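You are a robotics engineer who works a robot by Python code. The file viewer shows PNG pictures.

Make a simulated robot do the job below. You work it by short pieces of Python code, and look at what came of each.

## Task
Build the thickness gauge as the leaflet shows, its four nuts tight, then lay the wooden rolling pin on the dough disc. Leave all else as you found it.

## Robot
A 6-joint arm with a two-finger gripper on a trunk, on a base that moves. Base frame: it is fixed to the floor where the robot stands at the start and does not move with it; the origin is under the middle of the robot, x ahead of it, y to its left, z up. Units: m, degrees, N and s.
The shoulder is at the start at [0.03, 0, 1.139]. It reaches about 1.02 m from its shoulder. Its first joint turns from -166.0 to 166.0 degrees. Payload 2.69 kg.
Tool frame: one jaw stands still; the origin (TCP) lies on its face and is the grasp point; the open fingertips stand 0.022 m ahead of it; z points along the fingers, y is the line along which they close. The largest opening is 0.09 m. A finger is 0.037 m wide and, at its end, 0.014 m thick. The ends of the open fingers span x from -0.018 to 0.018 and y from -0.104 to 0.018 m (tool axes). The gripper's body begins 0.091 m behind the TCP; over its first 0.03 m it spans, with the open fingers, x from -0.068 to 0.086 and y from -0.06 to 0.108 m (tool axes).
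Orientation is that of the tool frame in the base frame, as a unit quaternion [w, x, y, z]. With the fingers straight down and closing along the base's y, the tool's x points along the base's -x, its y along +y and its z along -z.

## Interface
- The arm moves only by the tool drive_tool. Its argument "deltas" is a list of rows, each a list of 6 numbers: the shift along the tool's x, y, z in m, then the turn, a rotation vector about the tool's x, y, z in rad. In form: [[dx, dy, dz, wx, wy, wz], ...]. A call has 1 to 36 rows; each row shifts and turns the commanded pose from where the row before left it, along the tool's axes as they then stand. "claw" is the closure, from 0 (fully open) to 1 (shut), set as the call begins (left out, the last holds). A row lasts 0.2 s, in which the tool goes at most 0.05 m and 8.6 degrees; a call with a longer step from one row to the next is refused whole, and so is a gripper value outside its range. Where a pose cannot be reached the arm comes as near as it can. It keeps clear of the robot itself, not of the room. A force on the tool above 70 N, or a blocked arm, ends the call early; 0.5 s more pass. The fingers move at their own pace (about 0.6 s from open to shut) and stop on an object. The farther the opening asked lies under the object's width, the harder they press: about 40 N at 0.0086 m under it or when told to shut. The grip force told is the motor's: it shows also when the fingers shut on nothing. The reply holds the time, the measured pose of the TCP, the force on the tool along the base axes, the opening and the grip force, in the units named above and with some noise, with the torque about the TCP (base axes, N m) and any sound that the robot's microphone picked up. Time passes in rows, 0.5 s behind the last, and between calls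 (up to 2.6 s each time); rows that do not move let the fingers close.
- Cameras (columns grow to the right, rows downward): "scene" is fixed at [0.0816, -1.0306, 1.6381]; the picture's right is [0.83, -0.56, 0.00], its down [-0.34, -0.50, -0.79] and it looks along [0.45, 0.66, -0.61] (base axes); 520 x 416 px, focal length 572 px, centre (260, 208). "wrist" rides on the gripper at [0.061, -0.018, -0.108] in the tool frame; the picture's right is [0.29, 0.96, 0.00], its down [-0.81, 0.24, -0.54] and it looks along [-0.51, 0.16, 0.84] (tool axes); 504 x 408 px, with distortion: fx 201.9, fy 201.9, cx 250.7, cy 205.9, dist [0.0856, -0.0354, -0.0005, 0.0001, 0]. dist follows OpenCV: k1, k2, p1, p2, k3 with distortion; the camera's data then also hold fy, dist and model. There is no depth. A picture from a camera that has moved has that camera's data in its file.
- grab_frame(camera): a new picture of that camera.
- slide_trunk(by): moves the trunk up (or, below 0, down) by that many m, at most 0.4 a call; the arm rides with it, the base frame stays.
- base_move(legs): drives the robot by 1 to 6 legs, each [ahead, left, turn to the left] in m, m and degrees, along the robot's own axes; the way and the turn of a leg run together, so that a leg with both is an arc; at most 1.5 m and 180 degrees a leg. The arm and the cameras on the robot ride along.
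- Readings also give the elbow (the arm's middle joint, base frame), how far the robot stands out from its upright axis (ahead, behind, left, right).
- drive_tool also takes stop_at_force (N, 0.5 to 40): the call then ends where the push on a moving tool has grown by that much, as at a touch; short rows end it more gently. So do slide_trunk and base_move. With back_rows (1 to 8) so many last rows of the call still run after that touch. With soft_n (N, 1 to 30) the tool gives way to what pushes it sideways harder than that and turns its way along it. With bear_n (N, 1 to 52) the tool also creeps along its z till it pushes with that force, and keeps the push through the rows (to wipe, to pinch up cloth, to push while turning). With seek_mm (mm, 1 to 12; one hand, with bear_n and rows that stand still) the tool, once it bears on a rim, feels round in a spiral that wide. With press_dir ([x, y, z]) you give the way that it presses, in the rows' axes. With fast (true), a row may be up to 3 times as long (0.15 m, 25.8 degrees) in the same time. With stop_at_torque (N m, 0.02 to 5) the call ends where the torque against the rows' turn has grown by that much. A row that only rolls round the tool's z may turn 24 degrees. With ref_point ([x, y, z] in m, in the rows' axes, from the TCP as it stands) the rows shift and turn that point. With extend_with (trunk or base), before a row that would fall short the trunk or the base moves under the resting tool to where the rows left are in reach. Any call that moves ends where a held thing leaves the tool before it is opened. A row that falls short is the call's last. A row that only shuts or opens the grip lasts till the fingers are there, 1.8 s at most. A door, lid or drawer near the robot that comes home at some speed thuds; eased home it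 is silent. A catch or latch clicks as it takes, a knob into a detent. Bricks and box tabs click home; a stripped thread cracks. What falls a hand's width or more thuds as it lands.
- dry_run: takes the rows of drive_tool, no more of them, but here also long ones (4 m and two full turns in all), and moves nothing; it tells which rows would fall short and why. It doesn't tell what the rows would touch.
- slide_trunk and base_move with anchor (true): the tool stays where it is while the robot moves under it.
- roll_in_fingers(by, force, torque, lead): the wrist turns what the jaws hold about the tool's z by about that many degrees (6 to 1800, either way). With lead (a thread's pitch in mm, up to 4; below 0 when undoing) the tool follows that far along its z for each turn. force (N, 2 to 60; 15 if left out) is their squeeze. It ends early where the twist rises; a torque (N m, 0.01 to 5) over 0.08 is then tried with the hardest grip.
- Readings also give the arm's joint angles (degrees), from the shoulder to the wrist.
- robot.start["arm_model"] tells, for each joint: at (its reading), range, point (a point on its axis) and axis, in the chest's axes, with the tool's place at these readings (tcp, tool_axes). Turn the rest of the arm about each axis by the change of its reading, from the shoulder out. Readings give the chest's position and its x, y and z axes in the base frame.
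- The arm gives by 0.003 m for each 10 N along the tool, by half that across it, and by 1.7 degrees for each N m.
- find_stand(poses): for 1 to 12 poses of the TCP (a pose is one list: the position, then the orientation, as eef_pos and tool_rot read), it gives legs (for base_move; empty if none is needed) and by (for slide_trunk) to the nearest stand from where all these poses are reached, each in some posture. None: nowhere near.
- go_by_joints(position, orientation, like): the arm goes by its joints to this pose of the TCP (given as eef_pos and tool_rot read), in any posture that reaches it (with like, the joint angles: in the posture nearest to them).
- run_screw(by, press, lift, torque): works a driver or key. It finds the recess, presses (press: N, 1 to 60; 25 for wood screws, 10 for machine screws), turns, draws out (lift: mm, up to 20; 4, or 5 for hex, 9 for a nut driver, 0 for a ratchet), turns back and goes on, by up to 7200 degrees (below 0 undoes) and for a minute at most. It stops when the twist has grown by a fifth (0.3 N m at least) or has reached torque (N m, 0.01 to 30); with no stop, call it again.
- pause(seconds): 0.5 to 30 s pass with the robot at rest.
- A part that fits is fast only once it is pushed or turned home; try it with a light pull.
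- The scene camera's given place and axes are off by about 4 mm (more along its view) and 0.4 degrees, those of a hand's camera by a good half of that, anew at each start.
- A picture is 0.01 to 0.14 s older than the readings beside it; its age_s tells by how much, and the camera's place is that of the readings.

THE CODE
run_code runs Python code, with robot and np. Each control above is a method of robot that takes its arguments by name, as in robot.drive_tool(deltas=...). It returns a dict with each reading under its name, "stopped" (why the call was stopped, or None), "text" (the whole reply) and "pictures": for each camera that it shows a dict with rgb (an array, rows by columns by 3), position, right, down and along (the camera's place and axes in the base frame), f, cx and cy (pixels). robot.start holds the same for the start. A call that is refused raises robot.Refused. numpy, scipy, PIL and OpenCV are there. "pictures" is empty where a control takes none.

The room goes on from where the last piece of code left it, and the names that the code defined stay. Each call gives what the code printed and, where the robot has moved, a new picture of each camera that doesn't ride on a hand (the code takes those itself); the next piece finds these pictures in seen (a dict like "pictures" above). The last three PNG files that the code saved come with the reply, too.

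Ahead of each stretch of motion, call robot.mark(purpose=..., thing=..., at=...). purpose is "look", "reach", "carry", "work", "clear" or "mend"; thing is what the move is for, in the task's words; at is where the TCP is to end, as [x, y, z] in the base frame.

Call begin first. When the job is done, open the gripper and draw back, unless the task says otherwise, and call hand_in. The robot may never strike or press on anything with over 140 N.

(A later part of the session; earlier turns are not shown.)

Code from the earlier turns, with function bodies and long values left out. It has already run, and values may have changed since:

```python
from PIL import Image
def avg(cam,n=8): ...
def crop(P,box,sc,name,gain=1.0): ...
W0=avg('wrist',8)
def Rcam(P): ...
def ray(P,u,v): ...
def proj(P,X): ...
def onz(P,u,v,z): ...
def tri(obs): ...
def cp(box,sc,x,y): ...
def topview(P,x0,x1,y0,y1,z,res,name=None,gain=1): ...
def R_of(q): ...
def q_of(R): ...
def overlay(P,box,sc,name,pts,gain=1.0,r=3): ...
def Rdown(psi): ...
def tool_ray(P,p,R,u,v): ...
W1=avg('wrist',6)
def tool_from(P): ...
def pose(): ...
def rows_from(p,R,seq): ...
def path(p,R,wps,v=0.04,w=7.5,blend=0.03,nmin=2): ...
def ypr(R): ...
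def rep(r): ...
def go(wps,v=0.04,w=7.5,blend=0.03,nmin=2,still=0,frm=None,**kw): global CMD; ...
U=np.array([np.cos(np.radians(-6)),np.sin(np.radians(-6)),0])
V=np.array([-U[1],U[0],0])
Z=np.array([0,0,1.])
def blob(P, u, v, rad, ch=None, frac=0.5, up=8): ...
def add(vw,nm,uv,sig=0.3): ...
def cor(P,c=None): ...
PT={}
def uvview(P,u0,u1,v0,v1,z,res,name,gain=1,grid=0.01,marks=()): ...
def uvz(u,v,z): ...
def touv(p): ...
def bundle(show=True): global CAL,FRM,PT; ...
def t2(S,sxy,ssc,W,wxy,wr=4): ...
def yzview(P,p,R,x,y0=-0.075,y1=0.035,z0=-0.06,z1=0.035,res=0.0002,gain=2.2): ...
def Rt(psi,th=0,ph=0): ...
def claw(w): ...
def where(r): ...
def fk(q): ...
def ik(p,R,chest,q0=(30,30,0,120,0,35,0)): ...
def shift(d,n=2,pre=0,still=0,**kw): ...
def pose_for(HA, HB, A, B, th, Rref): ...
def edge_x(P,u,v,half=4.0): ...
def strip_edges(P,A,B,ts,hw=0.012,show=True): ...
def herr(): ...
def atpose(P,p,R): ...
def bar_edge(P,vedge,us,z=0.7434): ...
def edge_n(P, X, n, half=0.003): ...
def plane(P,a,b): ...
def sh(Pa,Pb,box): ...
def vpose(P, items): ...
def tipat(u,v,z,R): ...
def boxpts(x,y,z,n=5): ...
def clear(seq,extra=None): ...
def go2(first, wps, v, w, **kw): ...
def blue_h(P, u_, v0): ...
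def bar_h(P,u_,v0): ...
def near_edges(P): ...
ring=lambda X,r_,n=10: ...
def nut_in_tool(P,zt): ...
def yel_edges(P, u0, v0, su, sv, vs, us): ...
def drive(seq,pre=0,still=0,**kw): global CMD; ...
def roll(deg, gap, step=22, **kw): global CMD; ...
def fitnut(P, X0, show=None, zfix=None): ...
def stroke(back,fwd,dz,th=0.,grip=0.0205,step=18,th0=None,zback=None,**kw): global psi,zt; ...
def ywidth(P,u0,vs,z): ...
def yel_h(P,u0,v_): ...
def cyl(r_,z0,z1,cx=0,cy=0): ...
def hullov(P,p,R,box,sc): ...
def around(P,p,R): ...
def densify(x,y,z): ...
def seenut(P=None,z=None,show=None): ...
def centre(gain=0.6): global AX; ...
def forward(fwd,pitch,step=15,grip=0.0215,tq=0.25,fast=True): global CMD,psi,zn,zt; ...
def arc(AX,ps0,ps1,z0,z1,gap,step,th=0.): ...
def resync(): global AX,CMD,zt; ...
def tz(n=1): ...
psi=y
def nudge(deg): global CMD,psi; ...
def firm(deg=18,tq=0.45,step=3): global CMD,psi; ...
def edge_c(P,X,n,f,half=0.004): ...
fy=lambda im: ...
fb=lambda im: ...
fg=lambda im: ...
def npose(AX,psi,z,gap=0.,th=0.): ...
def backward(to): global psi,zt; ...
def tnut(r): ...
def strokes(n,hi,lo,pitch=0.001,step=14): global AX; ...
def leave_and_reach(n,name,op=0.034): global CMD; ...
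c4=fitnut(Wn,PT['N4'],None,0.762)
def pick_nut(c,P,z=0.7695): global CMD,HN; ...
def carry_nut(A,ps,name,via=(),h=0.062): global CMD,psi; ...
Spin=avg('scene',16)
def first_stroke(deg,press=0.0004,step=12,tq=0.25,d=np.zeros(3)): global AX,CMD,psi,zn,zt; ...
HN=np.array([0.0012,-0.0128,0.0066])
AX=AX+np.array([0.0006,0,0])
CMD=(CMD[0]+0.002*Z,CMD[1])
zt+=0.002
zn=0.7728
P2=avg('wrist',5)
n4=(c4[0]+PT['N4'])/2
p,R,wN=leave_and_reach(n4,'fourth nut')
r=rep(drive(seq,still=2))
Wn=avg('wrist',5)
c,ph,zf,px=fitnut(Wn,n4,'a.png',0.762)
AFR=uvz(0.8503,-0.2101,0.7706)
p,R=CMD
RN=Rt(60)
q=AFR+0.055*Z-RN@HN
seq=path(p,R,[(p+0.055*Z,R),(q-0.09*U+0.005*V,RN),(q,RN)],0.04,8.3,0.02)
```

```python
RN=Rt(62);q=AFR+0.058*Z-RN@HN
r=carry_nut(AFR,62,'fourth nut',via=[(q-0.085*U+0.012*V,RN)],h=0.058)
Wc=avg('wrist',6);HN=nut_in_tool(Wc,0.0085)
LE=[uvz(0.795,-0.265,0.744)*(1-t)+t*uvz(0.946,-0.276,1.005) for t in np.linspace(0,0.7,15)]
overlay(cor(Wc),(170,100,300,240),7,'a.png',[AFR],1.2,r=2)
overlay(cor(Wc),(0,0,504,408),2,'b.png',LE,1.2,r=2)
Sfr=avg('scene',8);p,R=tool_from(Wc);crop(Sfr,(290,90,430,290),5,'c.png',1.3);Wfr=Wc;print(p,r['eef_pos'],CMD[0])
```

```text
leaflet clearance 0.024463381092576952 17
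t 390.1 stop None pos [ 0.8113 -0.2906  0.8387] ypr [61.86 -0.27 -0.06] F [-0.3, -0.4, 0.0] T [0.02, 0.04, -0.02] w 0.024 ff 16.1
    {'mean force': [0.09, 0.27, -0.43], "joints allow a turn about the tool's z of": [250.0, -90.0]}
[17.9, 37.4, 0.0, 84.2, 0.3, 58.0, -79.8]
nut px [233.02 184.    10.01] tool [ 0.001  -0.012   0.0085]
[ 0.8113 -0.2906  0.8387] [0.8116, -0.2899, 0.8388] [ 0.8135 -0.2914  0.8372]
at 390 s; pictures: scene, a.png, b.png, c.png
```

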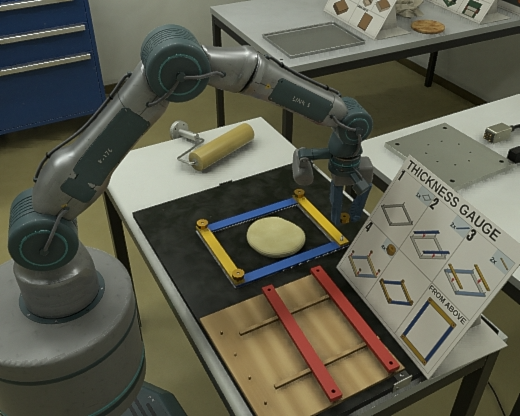

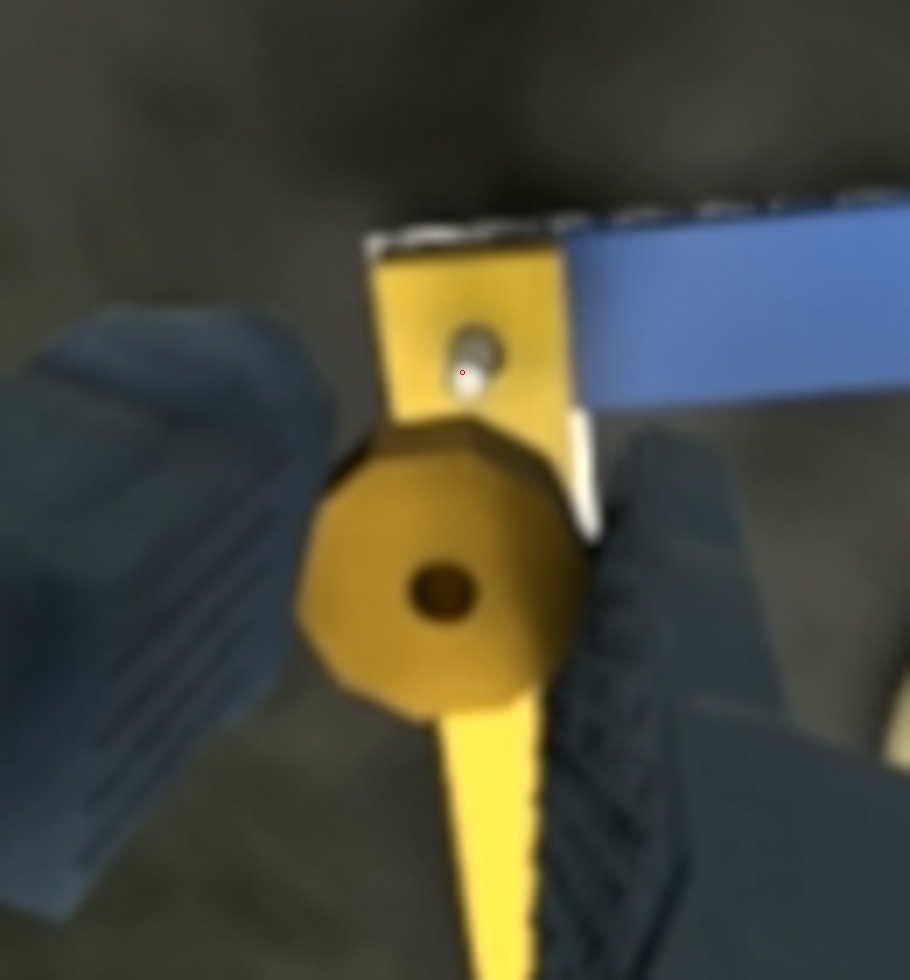

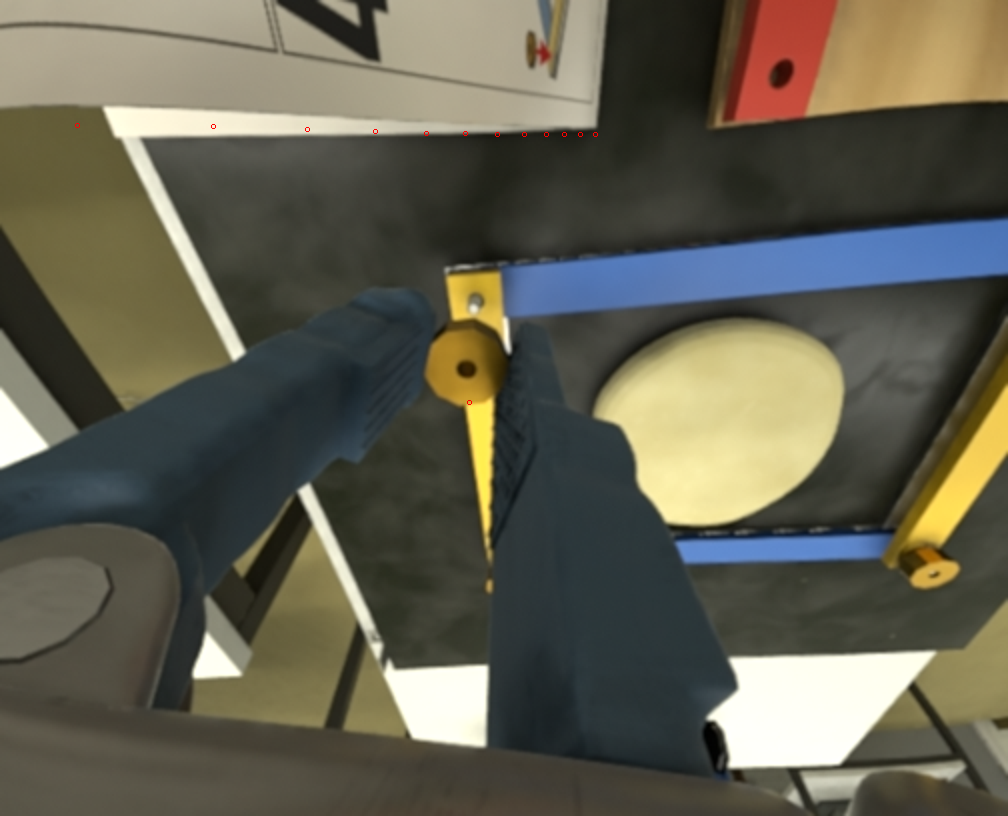

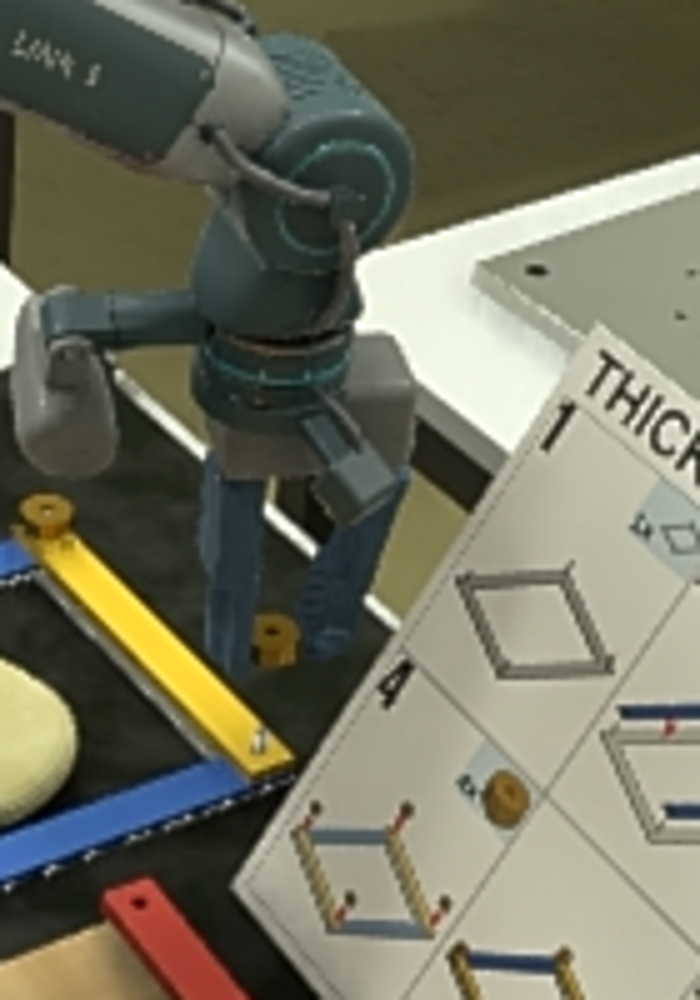

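```python
TH=0
A=onz(cor(Wc),*cp((170,100),7,468,382),0.7706);print(touv(A))
p,R=tool_from(Wc)
q=A*[1,1,0]+0.790*Z-RN@HN
r=go([(q,RN)],v=0.02,w=3,still=2,frm=(p,R))
Wd=avg('wrist',5);p2,R2=tool_from(Wd)
print('nut top',touv(p2+R2@HN-A)*1e3,r['eef_pos'])
Y=A*[1,1,0]+0.7576*Z
overlay(cor(Wd),(150,90,350,270),5,'a.png',[A,Y,Y+0.0125*U+0.08*V,Y+0.0125*V-0.05*U-0.007*Z,Y-0.0125*V-0.05*U-0.007*Z,Y+0.0125*(U-V),Y+0.0125*(-U-V)],1.2,r=2)
for nm,P in(('c',Wc),('d',Wd)):
    print(nm)
    for d in(0.045,0.055,0.065):
        a=edge_c(P,Y+0.0125*V-d*U-0.007*Z,V,fb)-A@V;b=edge_c(P,Y-0.012*V-d*U-0.007*Z,V,fb)-A@V
        print(' blue',d,(np.array([a,b,(a+b)/2,a-b])*1e3).round(2))
    for d in(-0.009,-0.007):
        a=edge_c(P,Y+0.0125*U+d*V,U,fy)-A@U;b=edge_c(P,Y-0.0125*U+d*V,U,fy)-A@U
        print(' yellow',d,(np.array([a,b,(a+b)/2,a-b])*1e3).round(2))
    print(' yellow far edge',[round((edge_c(P,Y+0.013*U+d*V,U,fy)-A@U)*1e3,2) for d in(0.08,0.1)],'end',round((edge_c(P,Y-0.0125*V,V,fy)-A@V)*1e3,2))
```

```text
[ 0.8497 -0.2088  0.7706]
t 391.6 stop None pos [ 0.8151 -0.2895  0.7977] ypr [61.87  0.22  0.03] F [0.5, 0.1, 0.5] T [-0.01, 0.0, 0.01] w 0.024 ff 16.4
    {'mean force': [0.13, 0.16, -0.78], "joints allow a turn about the tool's z of": [250.0, -90.0]}
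nut top [ 1.8449  0.732  18.5736] [0.8152, -0.2908, 0.7987]
c
 blue 0.045 [ 12.83 -11.64   0.59  24.46]
 blue 0.055 [ 12.9  -11.56   0.67  24.46]
 blue 0.065 [ 12.94 -11.47   0.73  24.41]
 yellow -0.009 [ 11.9  -12.56  -0.33  24.46]
 yellow -0.007 [ 11.91 -12.56  -0.33  24.47]
 yellow far edge [np.float64(13.29), np.float64(13.64)] end -11.97
d
 blue 0.045 [ 14.14 -10.31   1.92  24.45]
 blue 0.055 [14.2  -9.99  2.1  24.19]
 blue 0.065 [ 14.33 -10.04   2.15  24.36]
 yellow -0.009 [ 12.27 -11.88   0.19  24.14]
 yellow -0.007 [ 12.47 -11.9    0.29  24.38]
 yellow far edge [np.float64(13.68), np.float64(14.07)] end -11.3
at 392 s; pictures: scene, a.png
```

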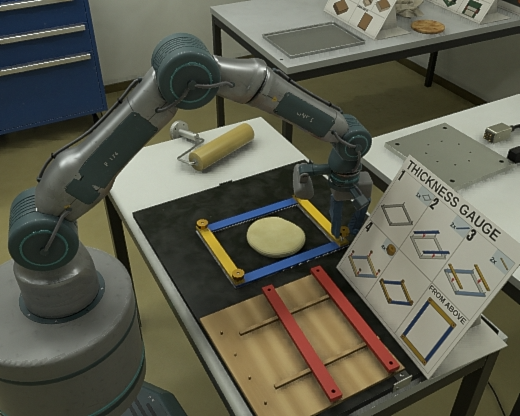

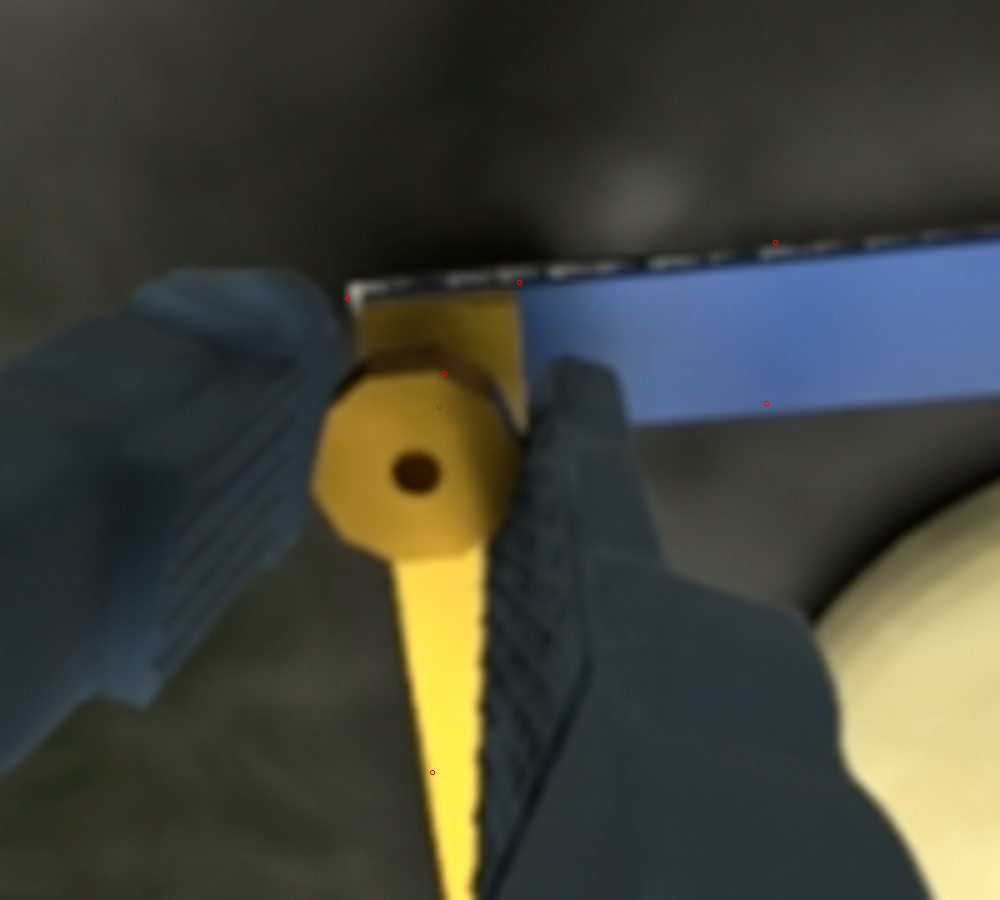

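```python
p,R=CMD
d=-0.0012*U+0.0003*V
seq=[(p+d,R)]+path(p+d,R,[(p+d-0.0155*Z,R)],0.0015,2,0.0005)
r=rep(drive(seq,still=2,stop_at_force=6))
We=avg('wrist',5);crop(We,(170,130,300,240),7,'a.png',1.5);print(tool_from(We)[0],r['eef_pos'],CMD[0],p+d);nut_in_tool(We,HN[2])
```

```text
t 395.0 stop None pos [ 0.8138 -0.2905  0.784 ] ypr [61.86  0.2   0.24] F [-1.1, 0.1, 3.9] T [0.04, 0.09, 0.0] w 0.024 ff 16.8
    {'mean force': [-0.3, 0.05, 3.97], "joints allow a turn about the tool's z of": [250.0, -90.0]}
[ 0.8138 -0.2905  0.784 ] [0.8131, -0.2894, 0.7844] [ 0.812  -0.2896  0.783 ] [ 0.812  -0.2896  0.7985]
nut px [232.74 184.15   9.42] tool [ 0.0008 -0.0121  0.0085]
at 395 s; pictures: scene, a.png
```

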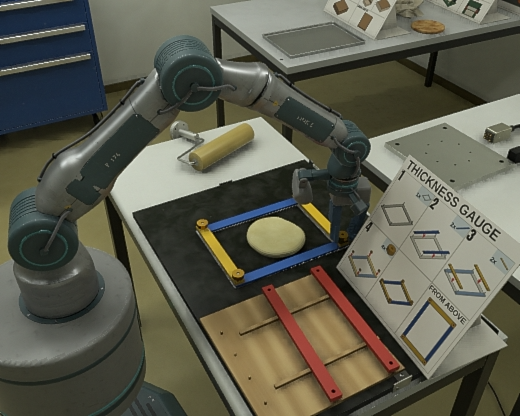

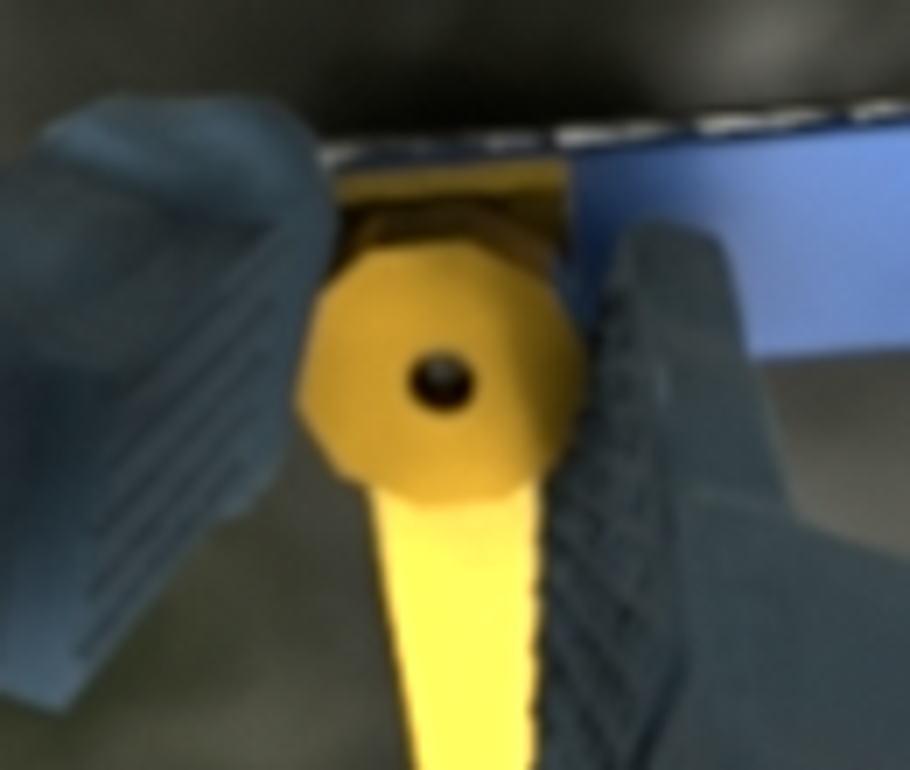

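```python
HN=np.array([0.0009,-0.012,0.0085])
robot.mark(purpose='work',thing='fourth nut',at=[float(x) for x in CMD[0]])
r=first_stroke(136,0.0,10)
We=avg('wrist',5);crop(We,(170,130,300,240),7,'a.png',1.3);print(psi,zt,zn,AX,tool_from(We)[0],r['eef_pos'],CMD[0]);nut_in_tool(We,0.0085)
S2=avg('scene',8);crop(S2,(290,90,430,290),5,'c.png',1.3);print(sh(Sfr,S2,(420,200,500,340)))
```

```text
leaflet 0.008707873423661538
t 398.7 stop None pos [ 0.8353 -0.2933  0.7843] ypr [-74.01  -0.05   0.2 ] F [-0.1, 3.0, 3.5] T [0.08, -0.01, -0.03] w 0.024 ff 16.7
    {'mean force': [0.0, 4.52, 2.86], "joints allow a turn about the tool's z of": [110.0, -230.0]}
-74 0.7826222222222222 0.7741222222222223 [ 0.8222 -0.2961  0.    ] [ 0.8353 -0.2933  0.7843] [0.8354, -0.2915, 0.784] [ 0.8339 -0.2936  0.7826]
nut px [232.98 184.7    8.97] tool [ 0.0005 -0.0119  0.0085]
[0.01 0.  ]
at 399 s; pictures: scene, a.png, c.png
```

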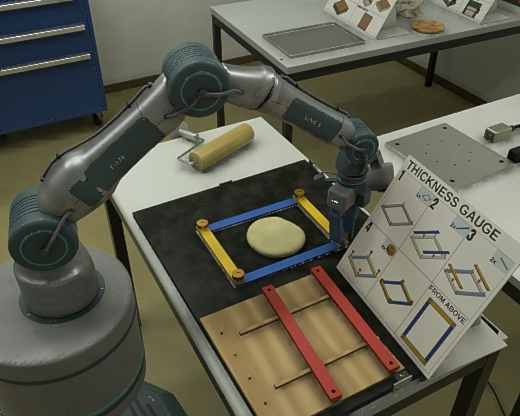

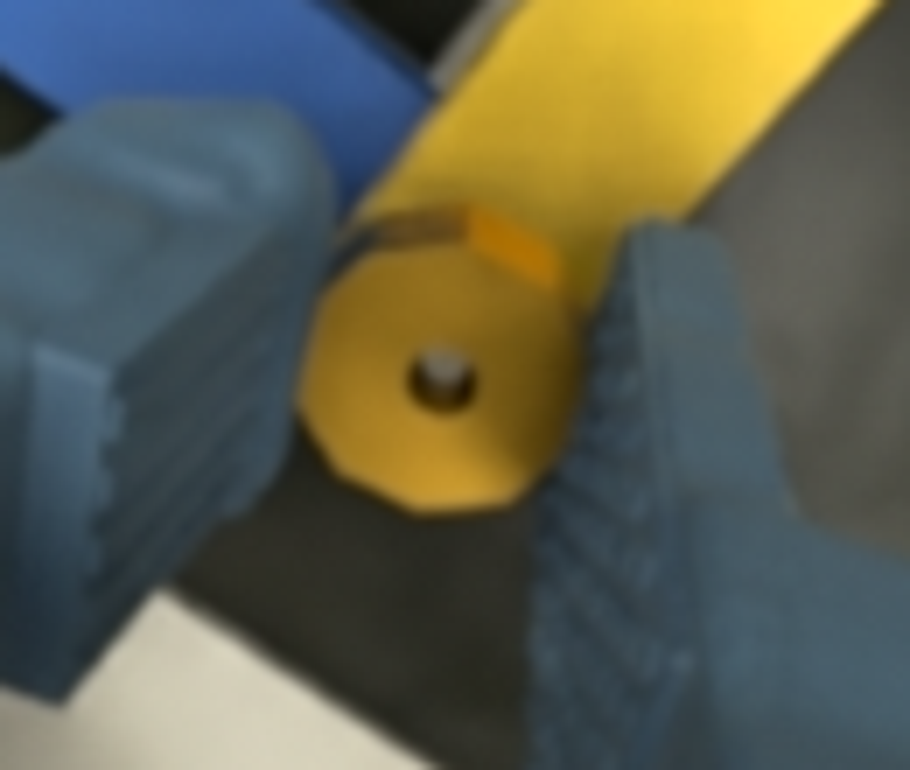

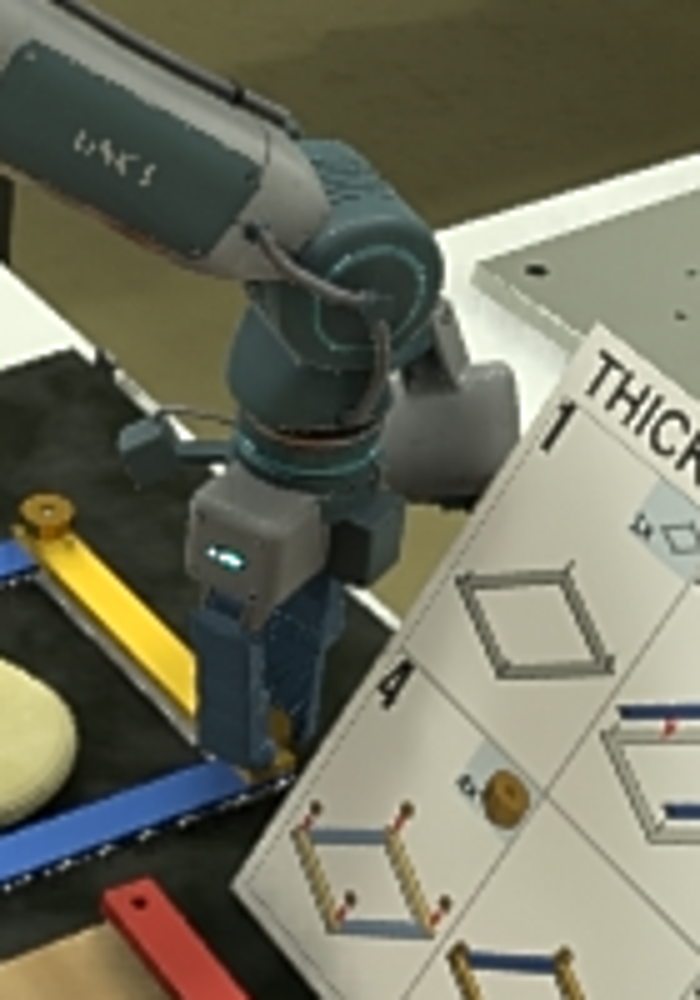

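```python
def strokes(n,hi,lo,pitch=0.001,step=14,grip=0.0215,tq=0.25):
    global AX,CMD,zt
    ims=[]
    for i in range(n):
        r=backward(hi)
        if r['stopped']:break
        ez=r['eef_pos'][2]
        P=centre(0.0)
        if P is None:print('nut off centre');break
        dz=(ez+tool_from(P)[0][2])/2-CMD[0][2]
        lf=sh(Sfr,avg('scene',2),(420,200,500,340))
        if np.abs(lf).max()>0.3:print('leaflet moved',lf);break
        ims.append(np.array(crop(P,(195,150,265,215),5,'c.png',1.4)))
        r=forward(hi-lo,pitch,step,grip,tq)
        ims.append(np.array(crop(avg('wrist',3),(195,150,265,215),5,'c.png',1.4)))
        print('   twist about nut',round(tnut(r),3),'leaflet',lf)
        if r['stopped'] or r['finger_force']<4 or tnut(r)>0.1:break
        AX=AX+0.4*0.00015*np.array(r['mean force'])*[1,1,0]
        CMD=(CMD[0]+0.5*dz*Z,CMD[1]);zt+=0.5*dz
    while len(ims)%4:ims.append(ims[-1]*0)
    if ims:Image.fromarray(np.vstack([np.hstack(ims[i:i+4]) for i in range(0,len(ims),4)])).save('c.png')
    print('psi',psi,'zn',zn,'zt',zt)
    return r
TH=2;AX=AX+np.array([0,0.0005,0]);CMD=(CMD[0]+0.001*Z,CMD[1]);zt+=0.001;zn=0.7756;DEP=0.007;ZMIN=0.7815
print(clear(arc(AX,-74,62,0.785,0.785,0.004,10,TH)).min(),clear(arc(AX,-74,62,0.7815,0.7815,0.0,10,TH)).min())
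r=strokes(3,62,-74,0.001,13,0.021,0.22)
```

```text
0.01126609742556739 0.007701708332057008
   eef z 0.7805 [0.3, 0.0, 0.4]
   centre err [-0.6  0.3] px (np.float64(230.91), np.float64(186.36)) size z 0.774 read z 0.781 cmd z 0.7826
t 406.4 stop None pos [ 0.8352 -0.2925  0.7812] ypr [-74.17  -0.01   1.5 ] F [-2.8, 0.6, 0.7] T [0.03, 0.0, 0.02] w 0.0243 ff 15.3
    {'mean force': [-2.92, 1.82, 0.19], "joints allow a turn about the tool's z of": [110.0, -220.0]}
   twist about nut 0.052 leaflet [-0.  0.]
   eef z 0.7823 [-0.2, 0.2, -0.2]
   centre err [ 0.2 -1. ] px (np.float64(229.33), np.float64(184.63)) size z 0.7752 read z 0.7822 cmd z 0.7822
t 413.6 stop None pos [ 0.8339 -0.2936  0.7806] ypr [-74.02  -0.18   1.65] F [-5.7, 1.7, 0.0] T [0.01, 0.08, -0.07] w 0.0246 ff 14.7
    {'mean force': [-4.94, 1.19, 0.17], "joints allow a turn about the tool's z of": [110.0, -220.0]}
   twist about nut -0.039 leaflet [ 0.01 -0.  ]
   eef z 0.7827 [-0.5, 1.0, 0.4]
   centre err [-1.  -0.6] px (np.float64(231.35), np.float64(185.1)) size z 0.7726 read z 0.7816 cmd z 0.7818
t 422.0 stop None pos [ 0.8354 -0.292   0.7806] ypr [-73.97   0.16   1.49] F [-4.3, 2.4, -0.5] T [0.03, 0.14, -0.01] w 0.0243 ff 15.3
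    {'mean force': [-3.58, 1.76, -0.38], "joints allow a turn about the tool's z of": [110.0, -220.0]}
   twist about nut 0.023 leaflet [0.01 0.  ]
psi -74 zn 0.7744666666666665 zt 0.781653517172718
at 422 s; pictures: scene, c.png
```

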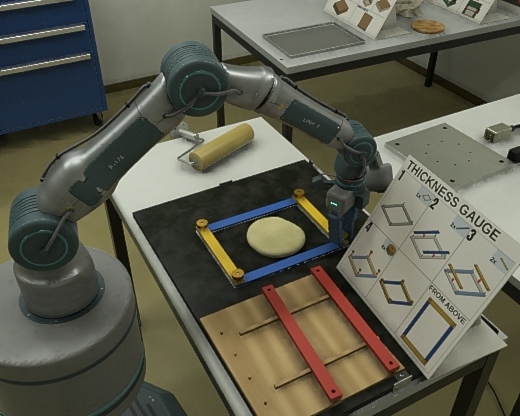

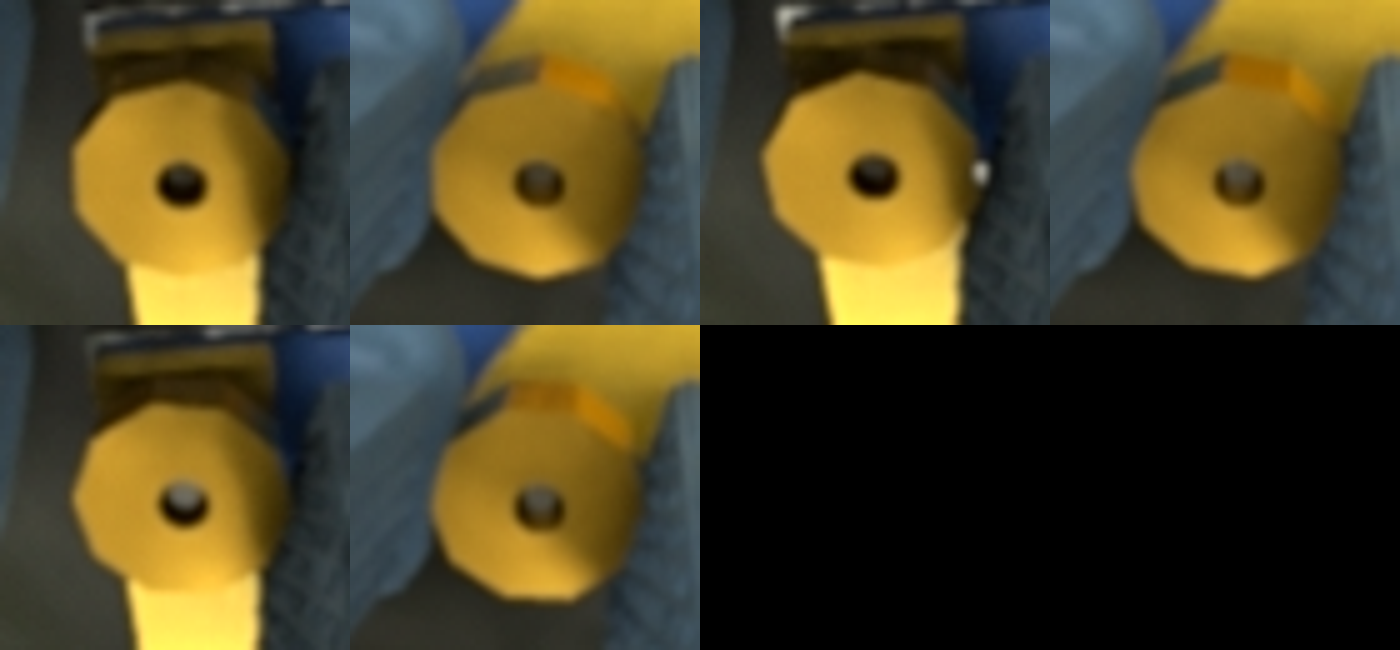

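```python
ZMIN=0.7818
r=strokes(5,62,-74,0.001,12,0.0205,0.2)
```

```text
eef z 0.7819 [0.4, -0.5, 1.4]
   centre err [ 0.1 -0. ] px (np.float64(229.72), np.float64(185.71)) size z 0.7734 read z 0.7817 cmd z 0.7818
t 429.6 stop None pos [ 0.8339 -0.2913  0.78  ] ypr [-73.67   0.12   1.69] F [-3.3, 4.8, 0.7] T [0.08, -0.02, -0.04] w 0.0239 ff 16.1
    {'mean force': [-2.44, 4.54, 0.53], "joints allow a turn about the tool's z of": [110.0, -220.0]}
   twist about nut 0.022 leaflet [ 0. -0.]
   eef z 0.7816 [1.0, -0.4, -0.1]
   centre err [ 0.2 -0.9] px (np.float64(229.51), np.float64(184.24)) size z 0.7729 read z 0.7816 cmd z 0.7818
t 437.5 stop None pos [ 0.8339 -0.293   0.7807] ypr [-73.91  -0.12   1.91] F [0.3, 1.3, 0.7] T [-0.01, -0.01, -0.01] w 0.0239 ff 15.9
    {'mean force': [0.08, 1.18, 1.17], "joints allow a turn about the tool's z of": [110.0, -220.0]}
   twist about nut 0.004 leaflet [-0.  0.]
   eef z 0.782 [0.2, 0.0, 0.4]
   centre err [-1.  -1.6] px (np.float64(231.3), np.float64(182.66)) size z 0.7712 read z 0.7813 cmd z 0.7818
t 445.2 stop None pos [ 0.8344 -0.2929  0.7815] ypr [-73.85   0.1    1.63] F [-2.0, 0.9, -0.1] T [0.0, 0.01, 0.01] w 0.0239 ff 15.8
    {'mean force': [-2.45, 0.23, 0.36], "joints allow a turn about the tool's z of": [110.0, -220.0]}
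   twist about nut 0.021 leaflet [-0. -0.]
   eef z 0.7811 [0.5, 0.1, -0.4]
   centre err [-0.1 -0.6] px (np.float64(230.06), np.float64(184.11)) size z 0.7732 read z 0.7817 cmd z 0.7818
t 453.8 stop None pos [ 0.835  -0.2925  0.7808] ypr [-73.79  -0.06   1.88] F [1.3, -1.3, -3.6] T [-0.03, -0.07, 0.01] w 0.0241 ff 16.4
    {'mean force': [-0.49, -0.07, -1.21], "joints allow a turn about the tool's z of": [110.0, -220.0]}
   twist about nut 0.011 leaflet [0.01 0.  ]
   eef z 0.78 [0.5, -0.3, 0.2]
   centre err [-0.9 -0.9] px (np.float64(231.16), np.float64(183.23)) size z 0.7712 read z 0.781 cmd z 0.7818
t 459.9 stop stopped in row 5: the torque grew by the amount asked; the commanded pose is now the measured one pos [ 0.8142 -0.2875  0.7815] ypr [49.35  0.2   2.26] F [1.0, 1.9, 1.8] T [0.05, 0.02, -0.1] w 0.0241 ff 15.7
    {"joints allow a turn about the tool's z of": [240.0, -100.0], 'stopped in row 5': 'the torque grew by the amount asked; the commanded pose is now the measured one'}
   twist about nut -0.121 leaflet [0.01 0.  ]
psi 49.3504595174822 zn 0.7729204179431038 zt 0.7814784235029845
at 460 s; pictures: scene, c.png
```

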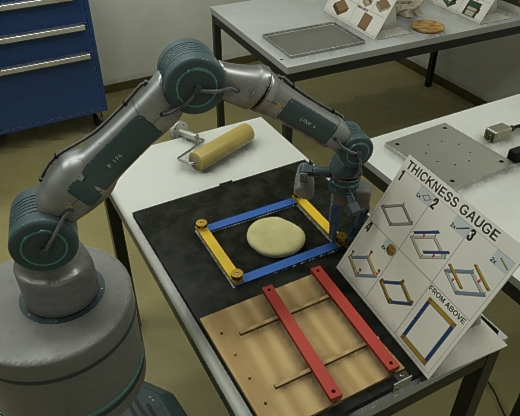

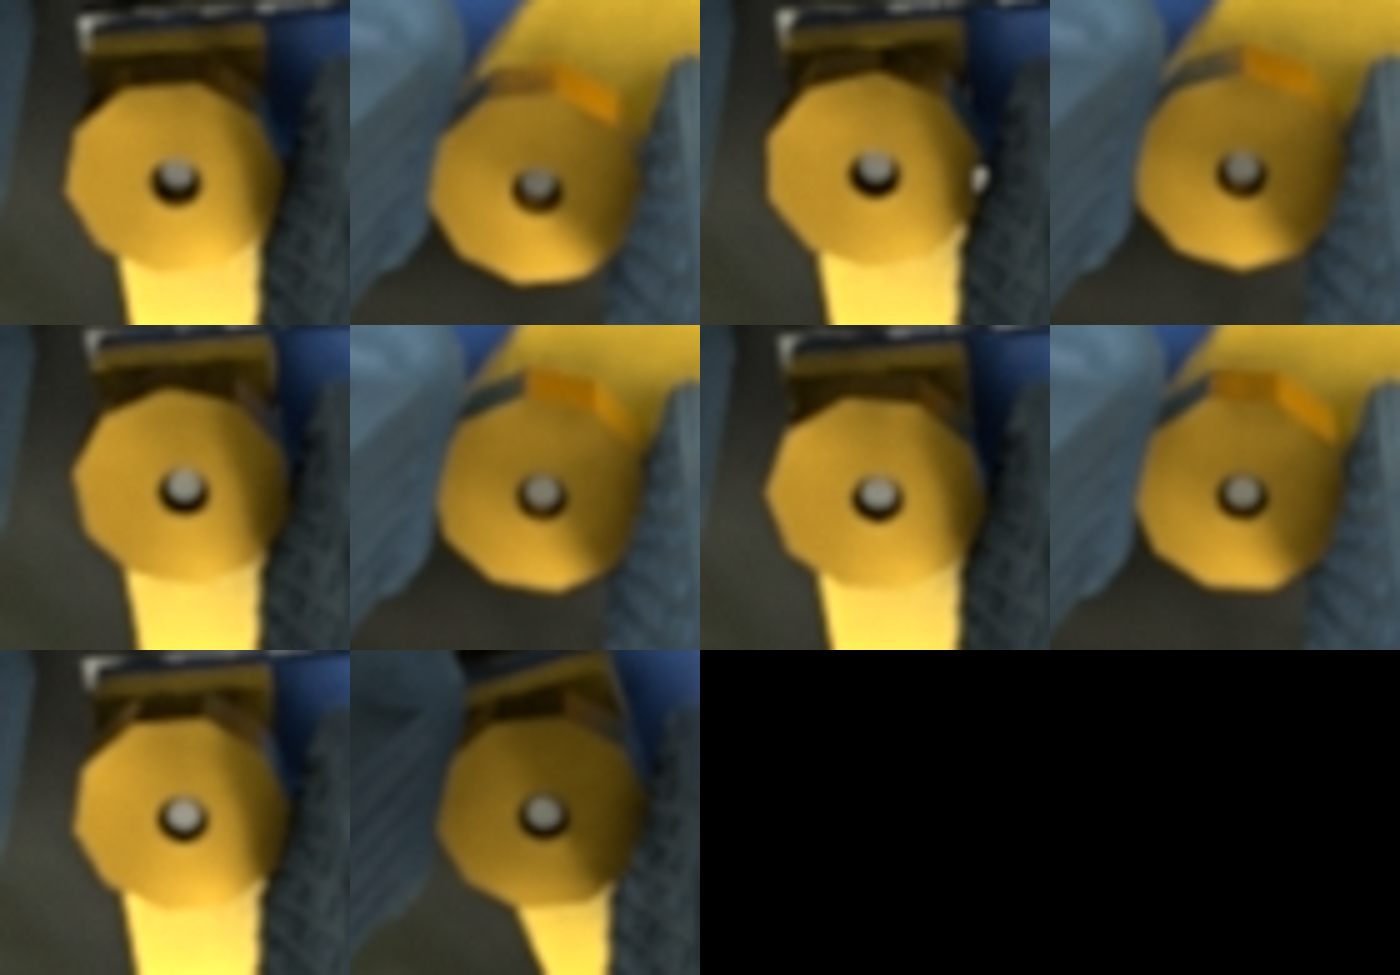

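```python
Sa=avg('scene',6);P1=avg('wrist',4);print('before',seenut(P1,0.772)[1:],sh(Sfr,Sa,(185,205,255,290)))
r=firm(18,0.5,3);print(tnut(r),psi)
P2=avg('wrist',5);print('now',seenut(P2,0.772,'a.png')[1:]);crop(P2,(0,0,504,408),2,'b.png',1.1);Wfr3=P2
Sb=avg('scene',6);print(sh(Sa,Sb,(185,205,255,290)),sh(Sfr,Sb,(420,200,500,340)))
```

```text
before (np.float64(34.5), np.float64(0.77), (np.float64(233.57), np.float64(182.54))) [-0.59 -0.14]
t 463.8 stop stopped in row 7: the torque grew by the amount asked; the commanded pose is now the measured one pos [ 0.8173 -0.2847  0.782 ] ypr [32.87  0.21  2.1 ] F [0.9, 0.1, 0.5] T [0.0, 0.0, 0.03] w 0.0241 ff 38.9
    {"joints allow a turn about the tool's z of": [220.0, -120.0], 'stopped in row 7': 'the torque grew by the amount asked; the commanded pose is now the measured one'}
turned 16.5
0.020445692584428264 32.87182902139208
now (np.float64(25.5), np.float64(0.77), (np.float64(233.26), np.float64(183.04)))
[-0.    0.01] [0.   0.01]
at 464 s; pictures: scene, a.png, b.png
```

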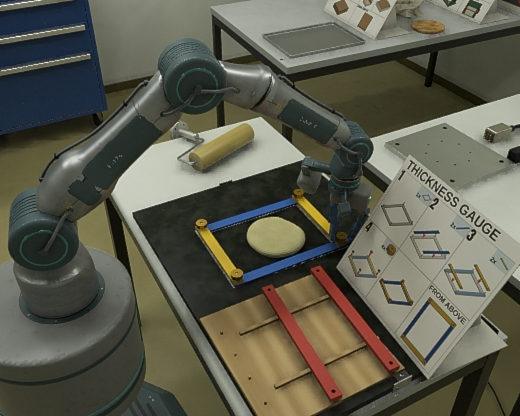

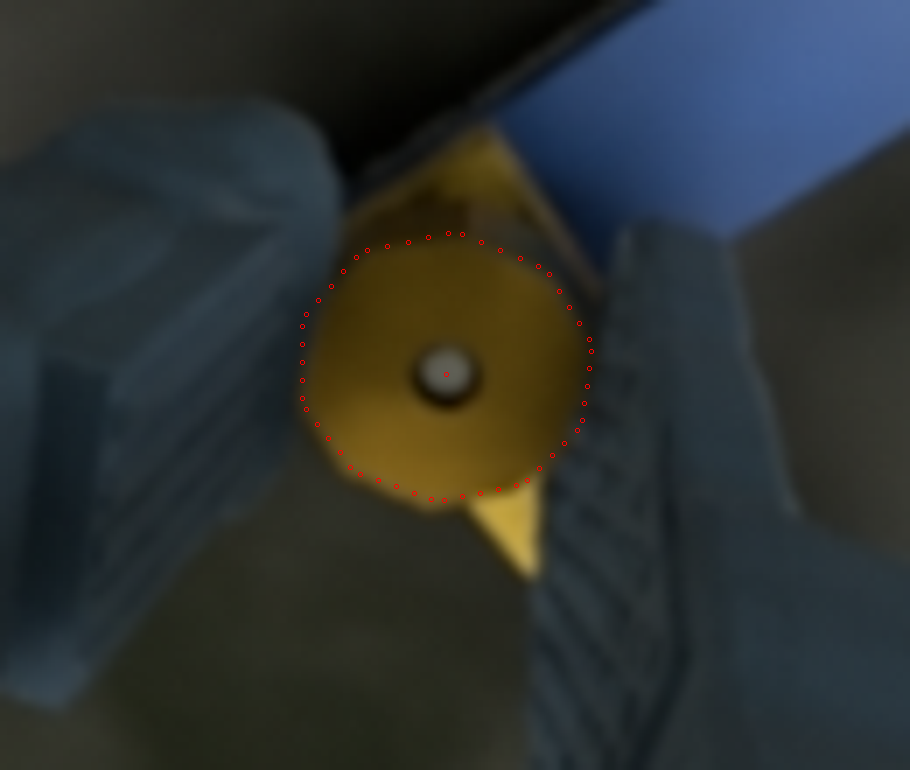

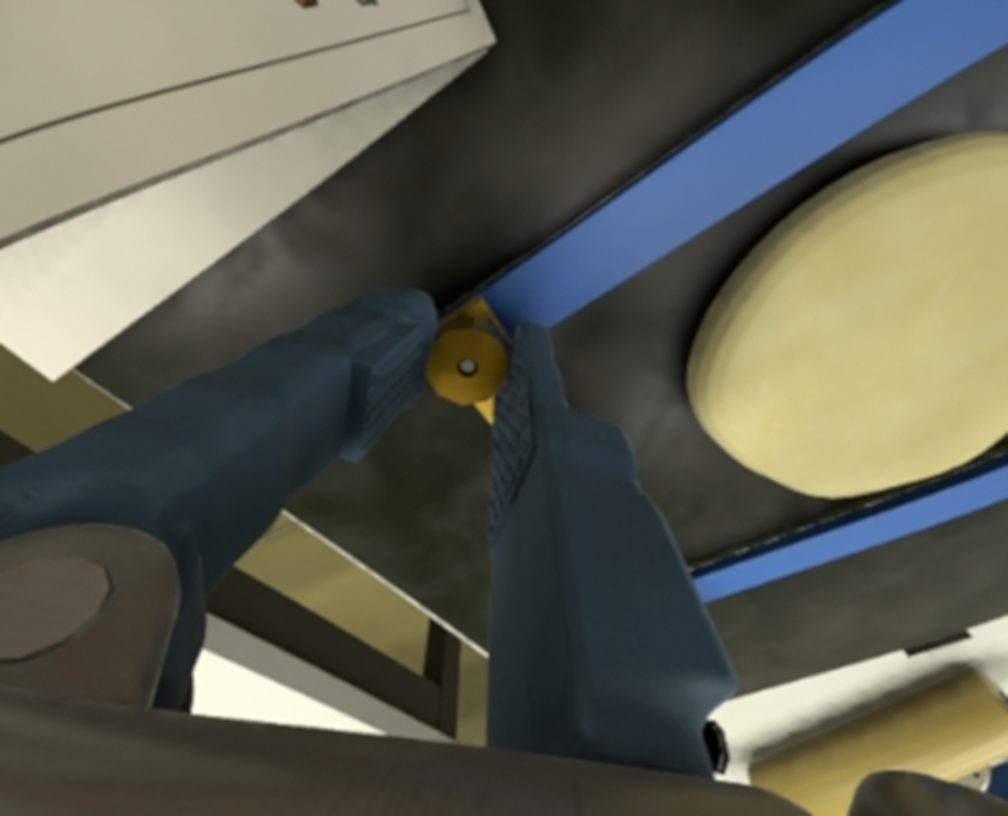

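```python
T=nudge(3)
P2=avg('wrist',5);print('now',seenut(P2,0.772)[1:])
crop(Spin,(150,100,280,190),9,'a.png',1.0)
crop(W0,(0,0,504,408),2,'b.png',1.0);crop(W1,(0,0,504,408),2,'c.png',1.0)
```

```text
yaw 30.85 Tz 0.46 about nut 0.47 F [-0.87 -0.75  1.52] w 0.0241 None []
now (np.float64(19.5), np.float64(0.77), (np.float64(233.18), np.float64(183.21)))
at 465 s; pictures: scene, a.png, b.png, c.png
```

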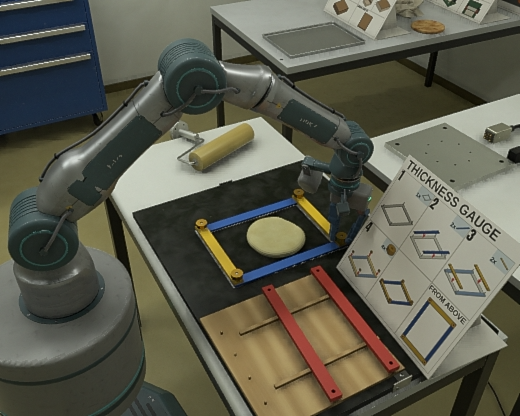

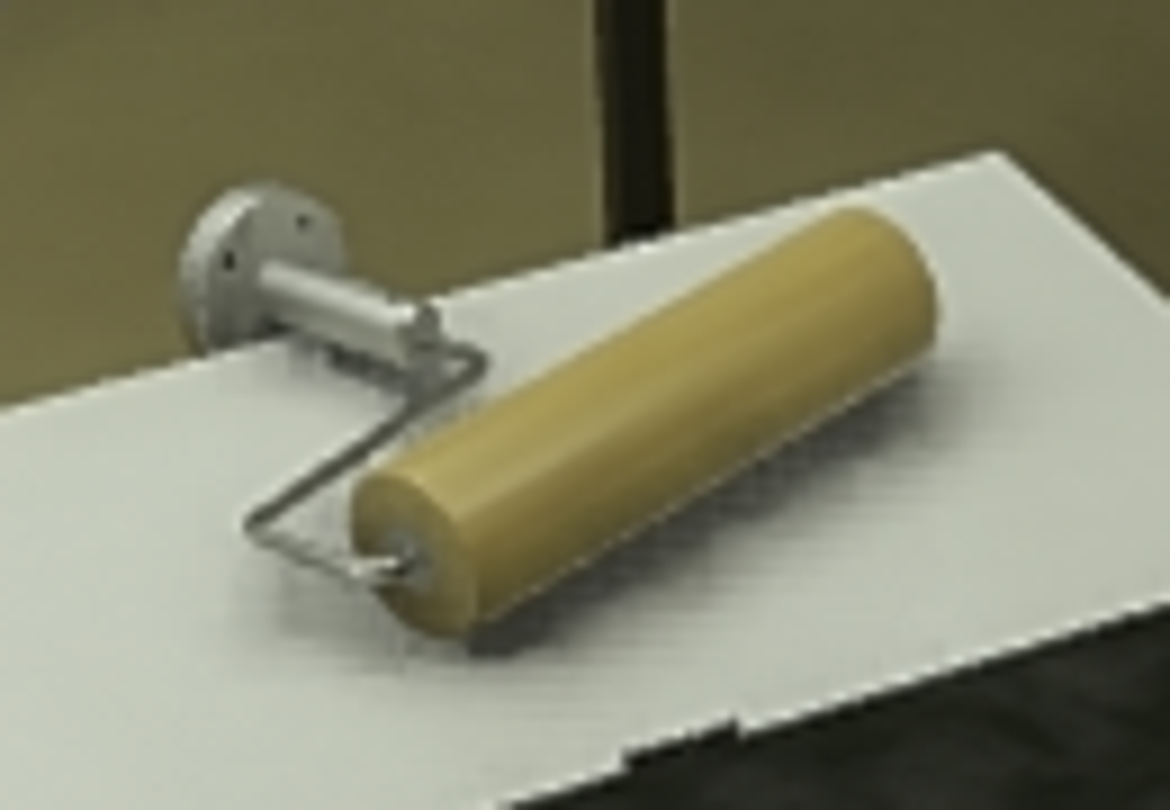

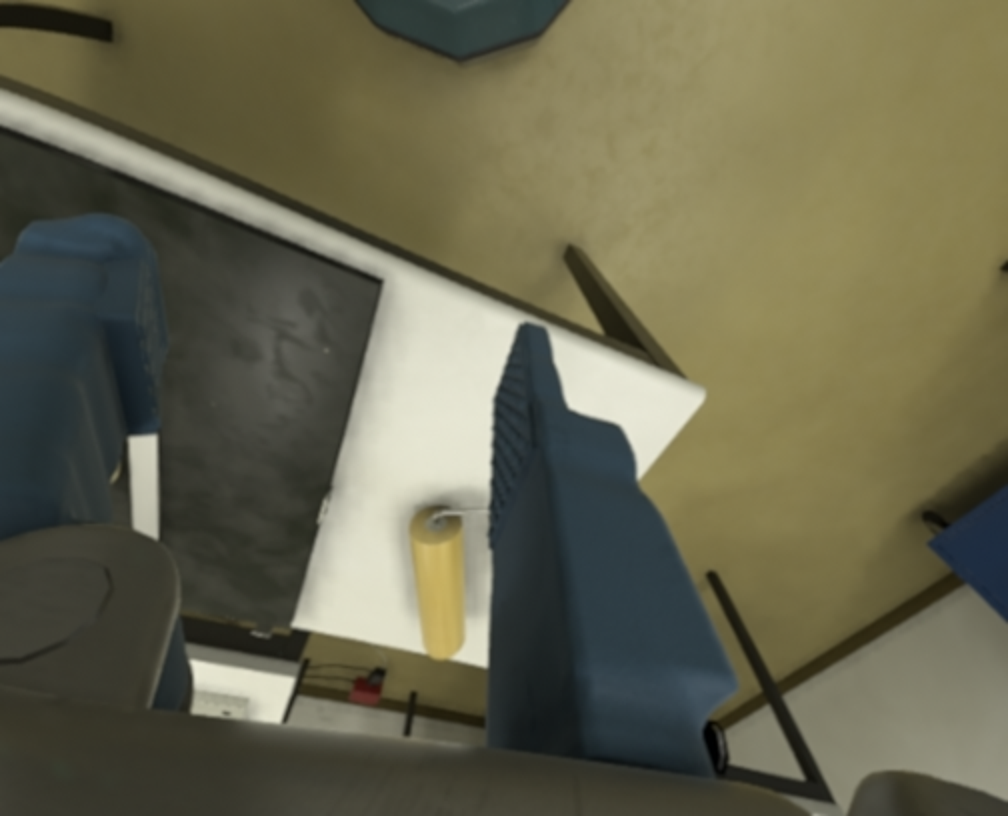

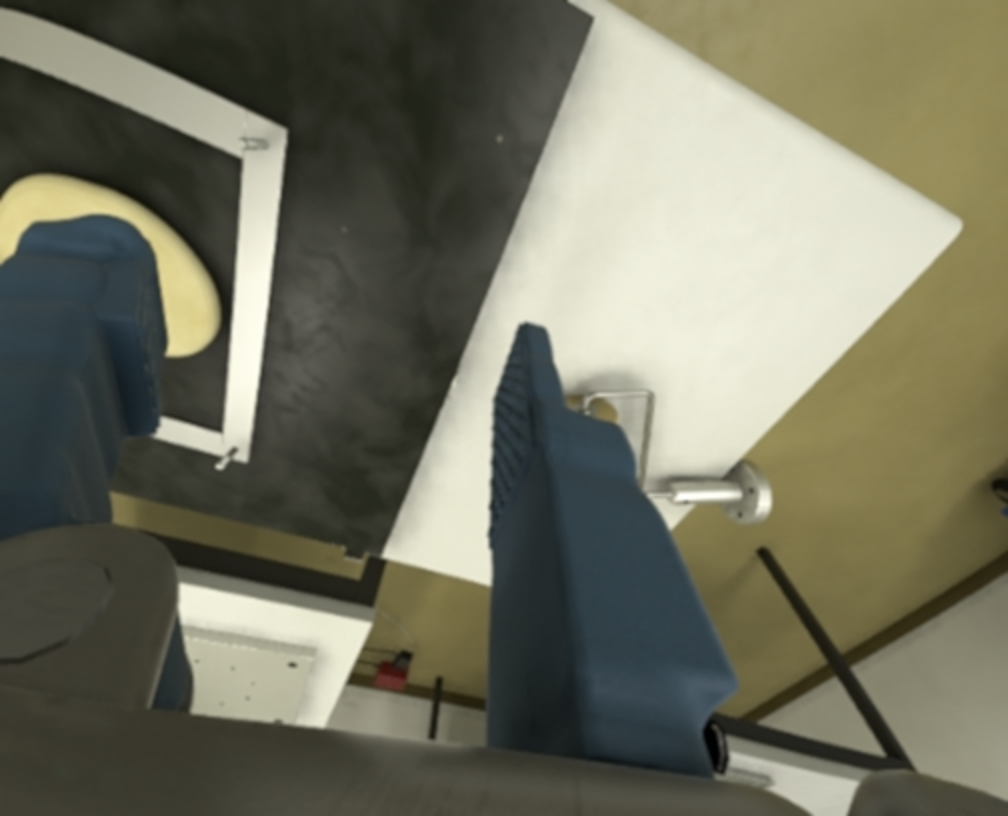

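```python
sp=lambda x,y:cp((150,100),9,x,y);w2=lambda x,y:cp((0,0),2,x,y)
crop(W1,(270,170,400,280),8,'a.png',1.0);crop(W0,(190,240,260,340),8,'b.png',1.0);crop(Wfr3,(350,310,504,408),7,'c.png',1.0)
```

```text
at 465 s; pictures: a.png, b.png, c.png
```

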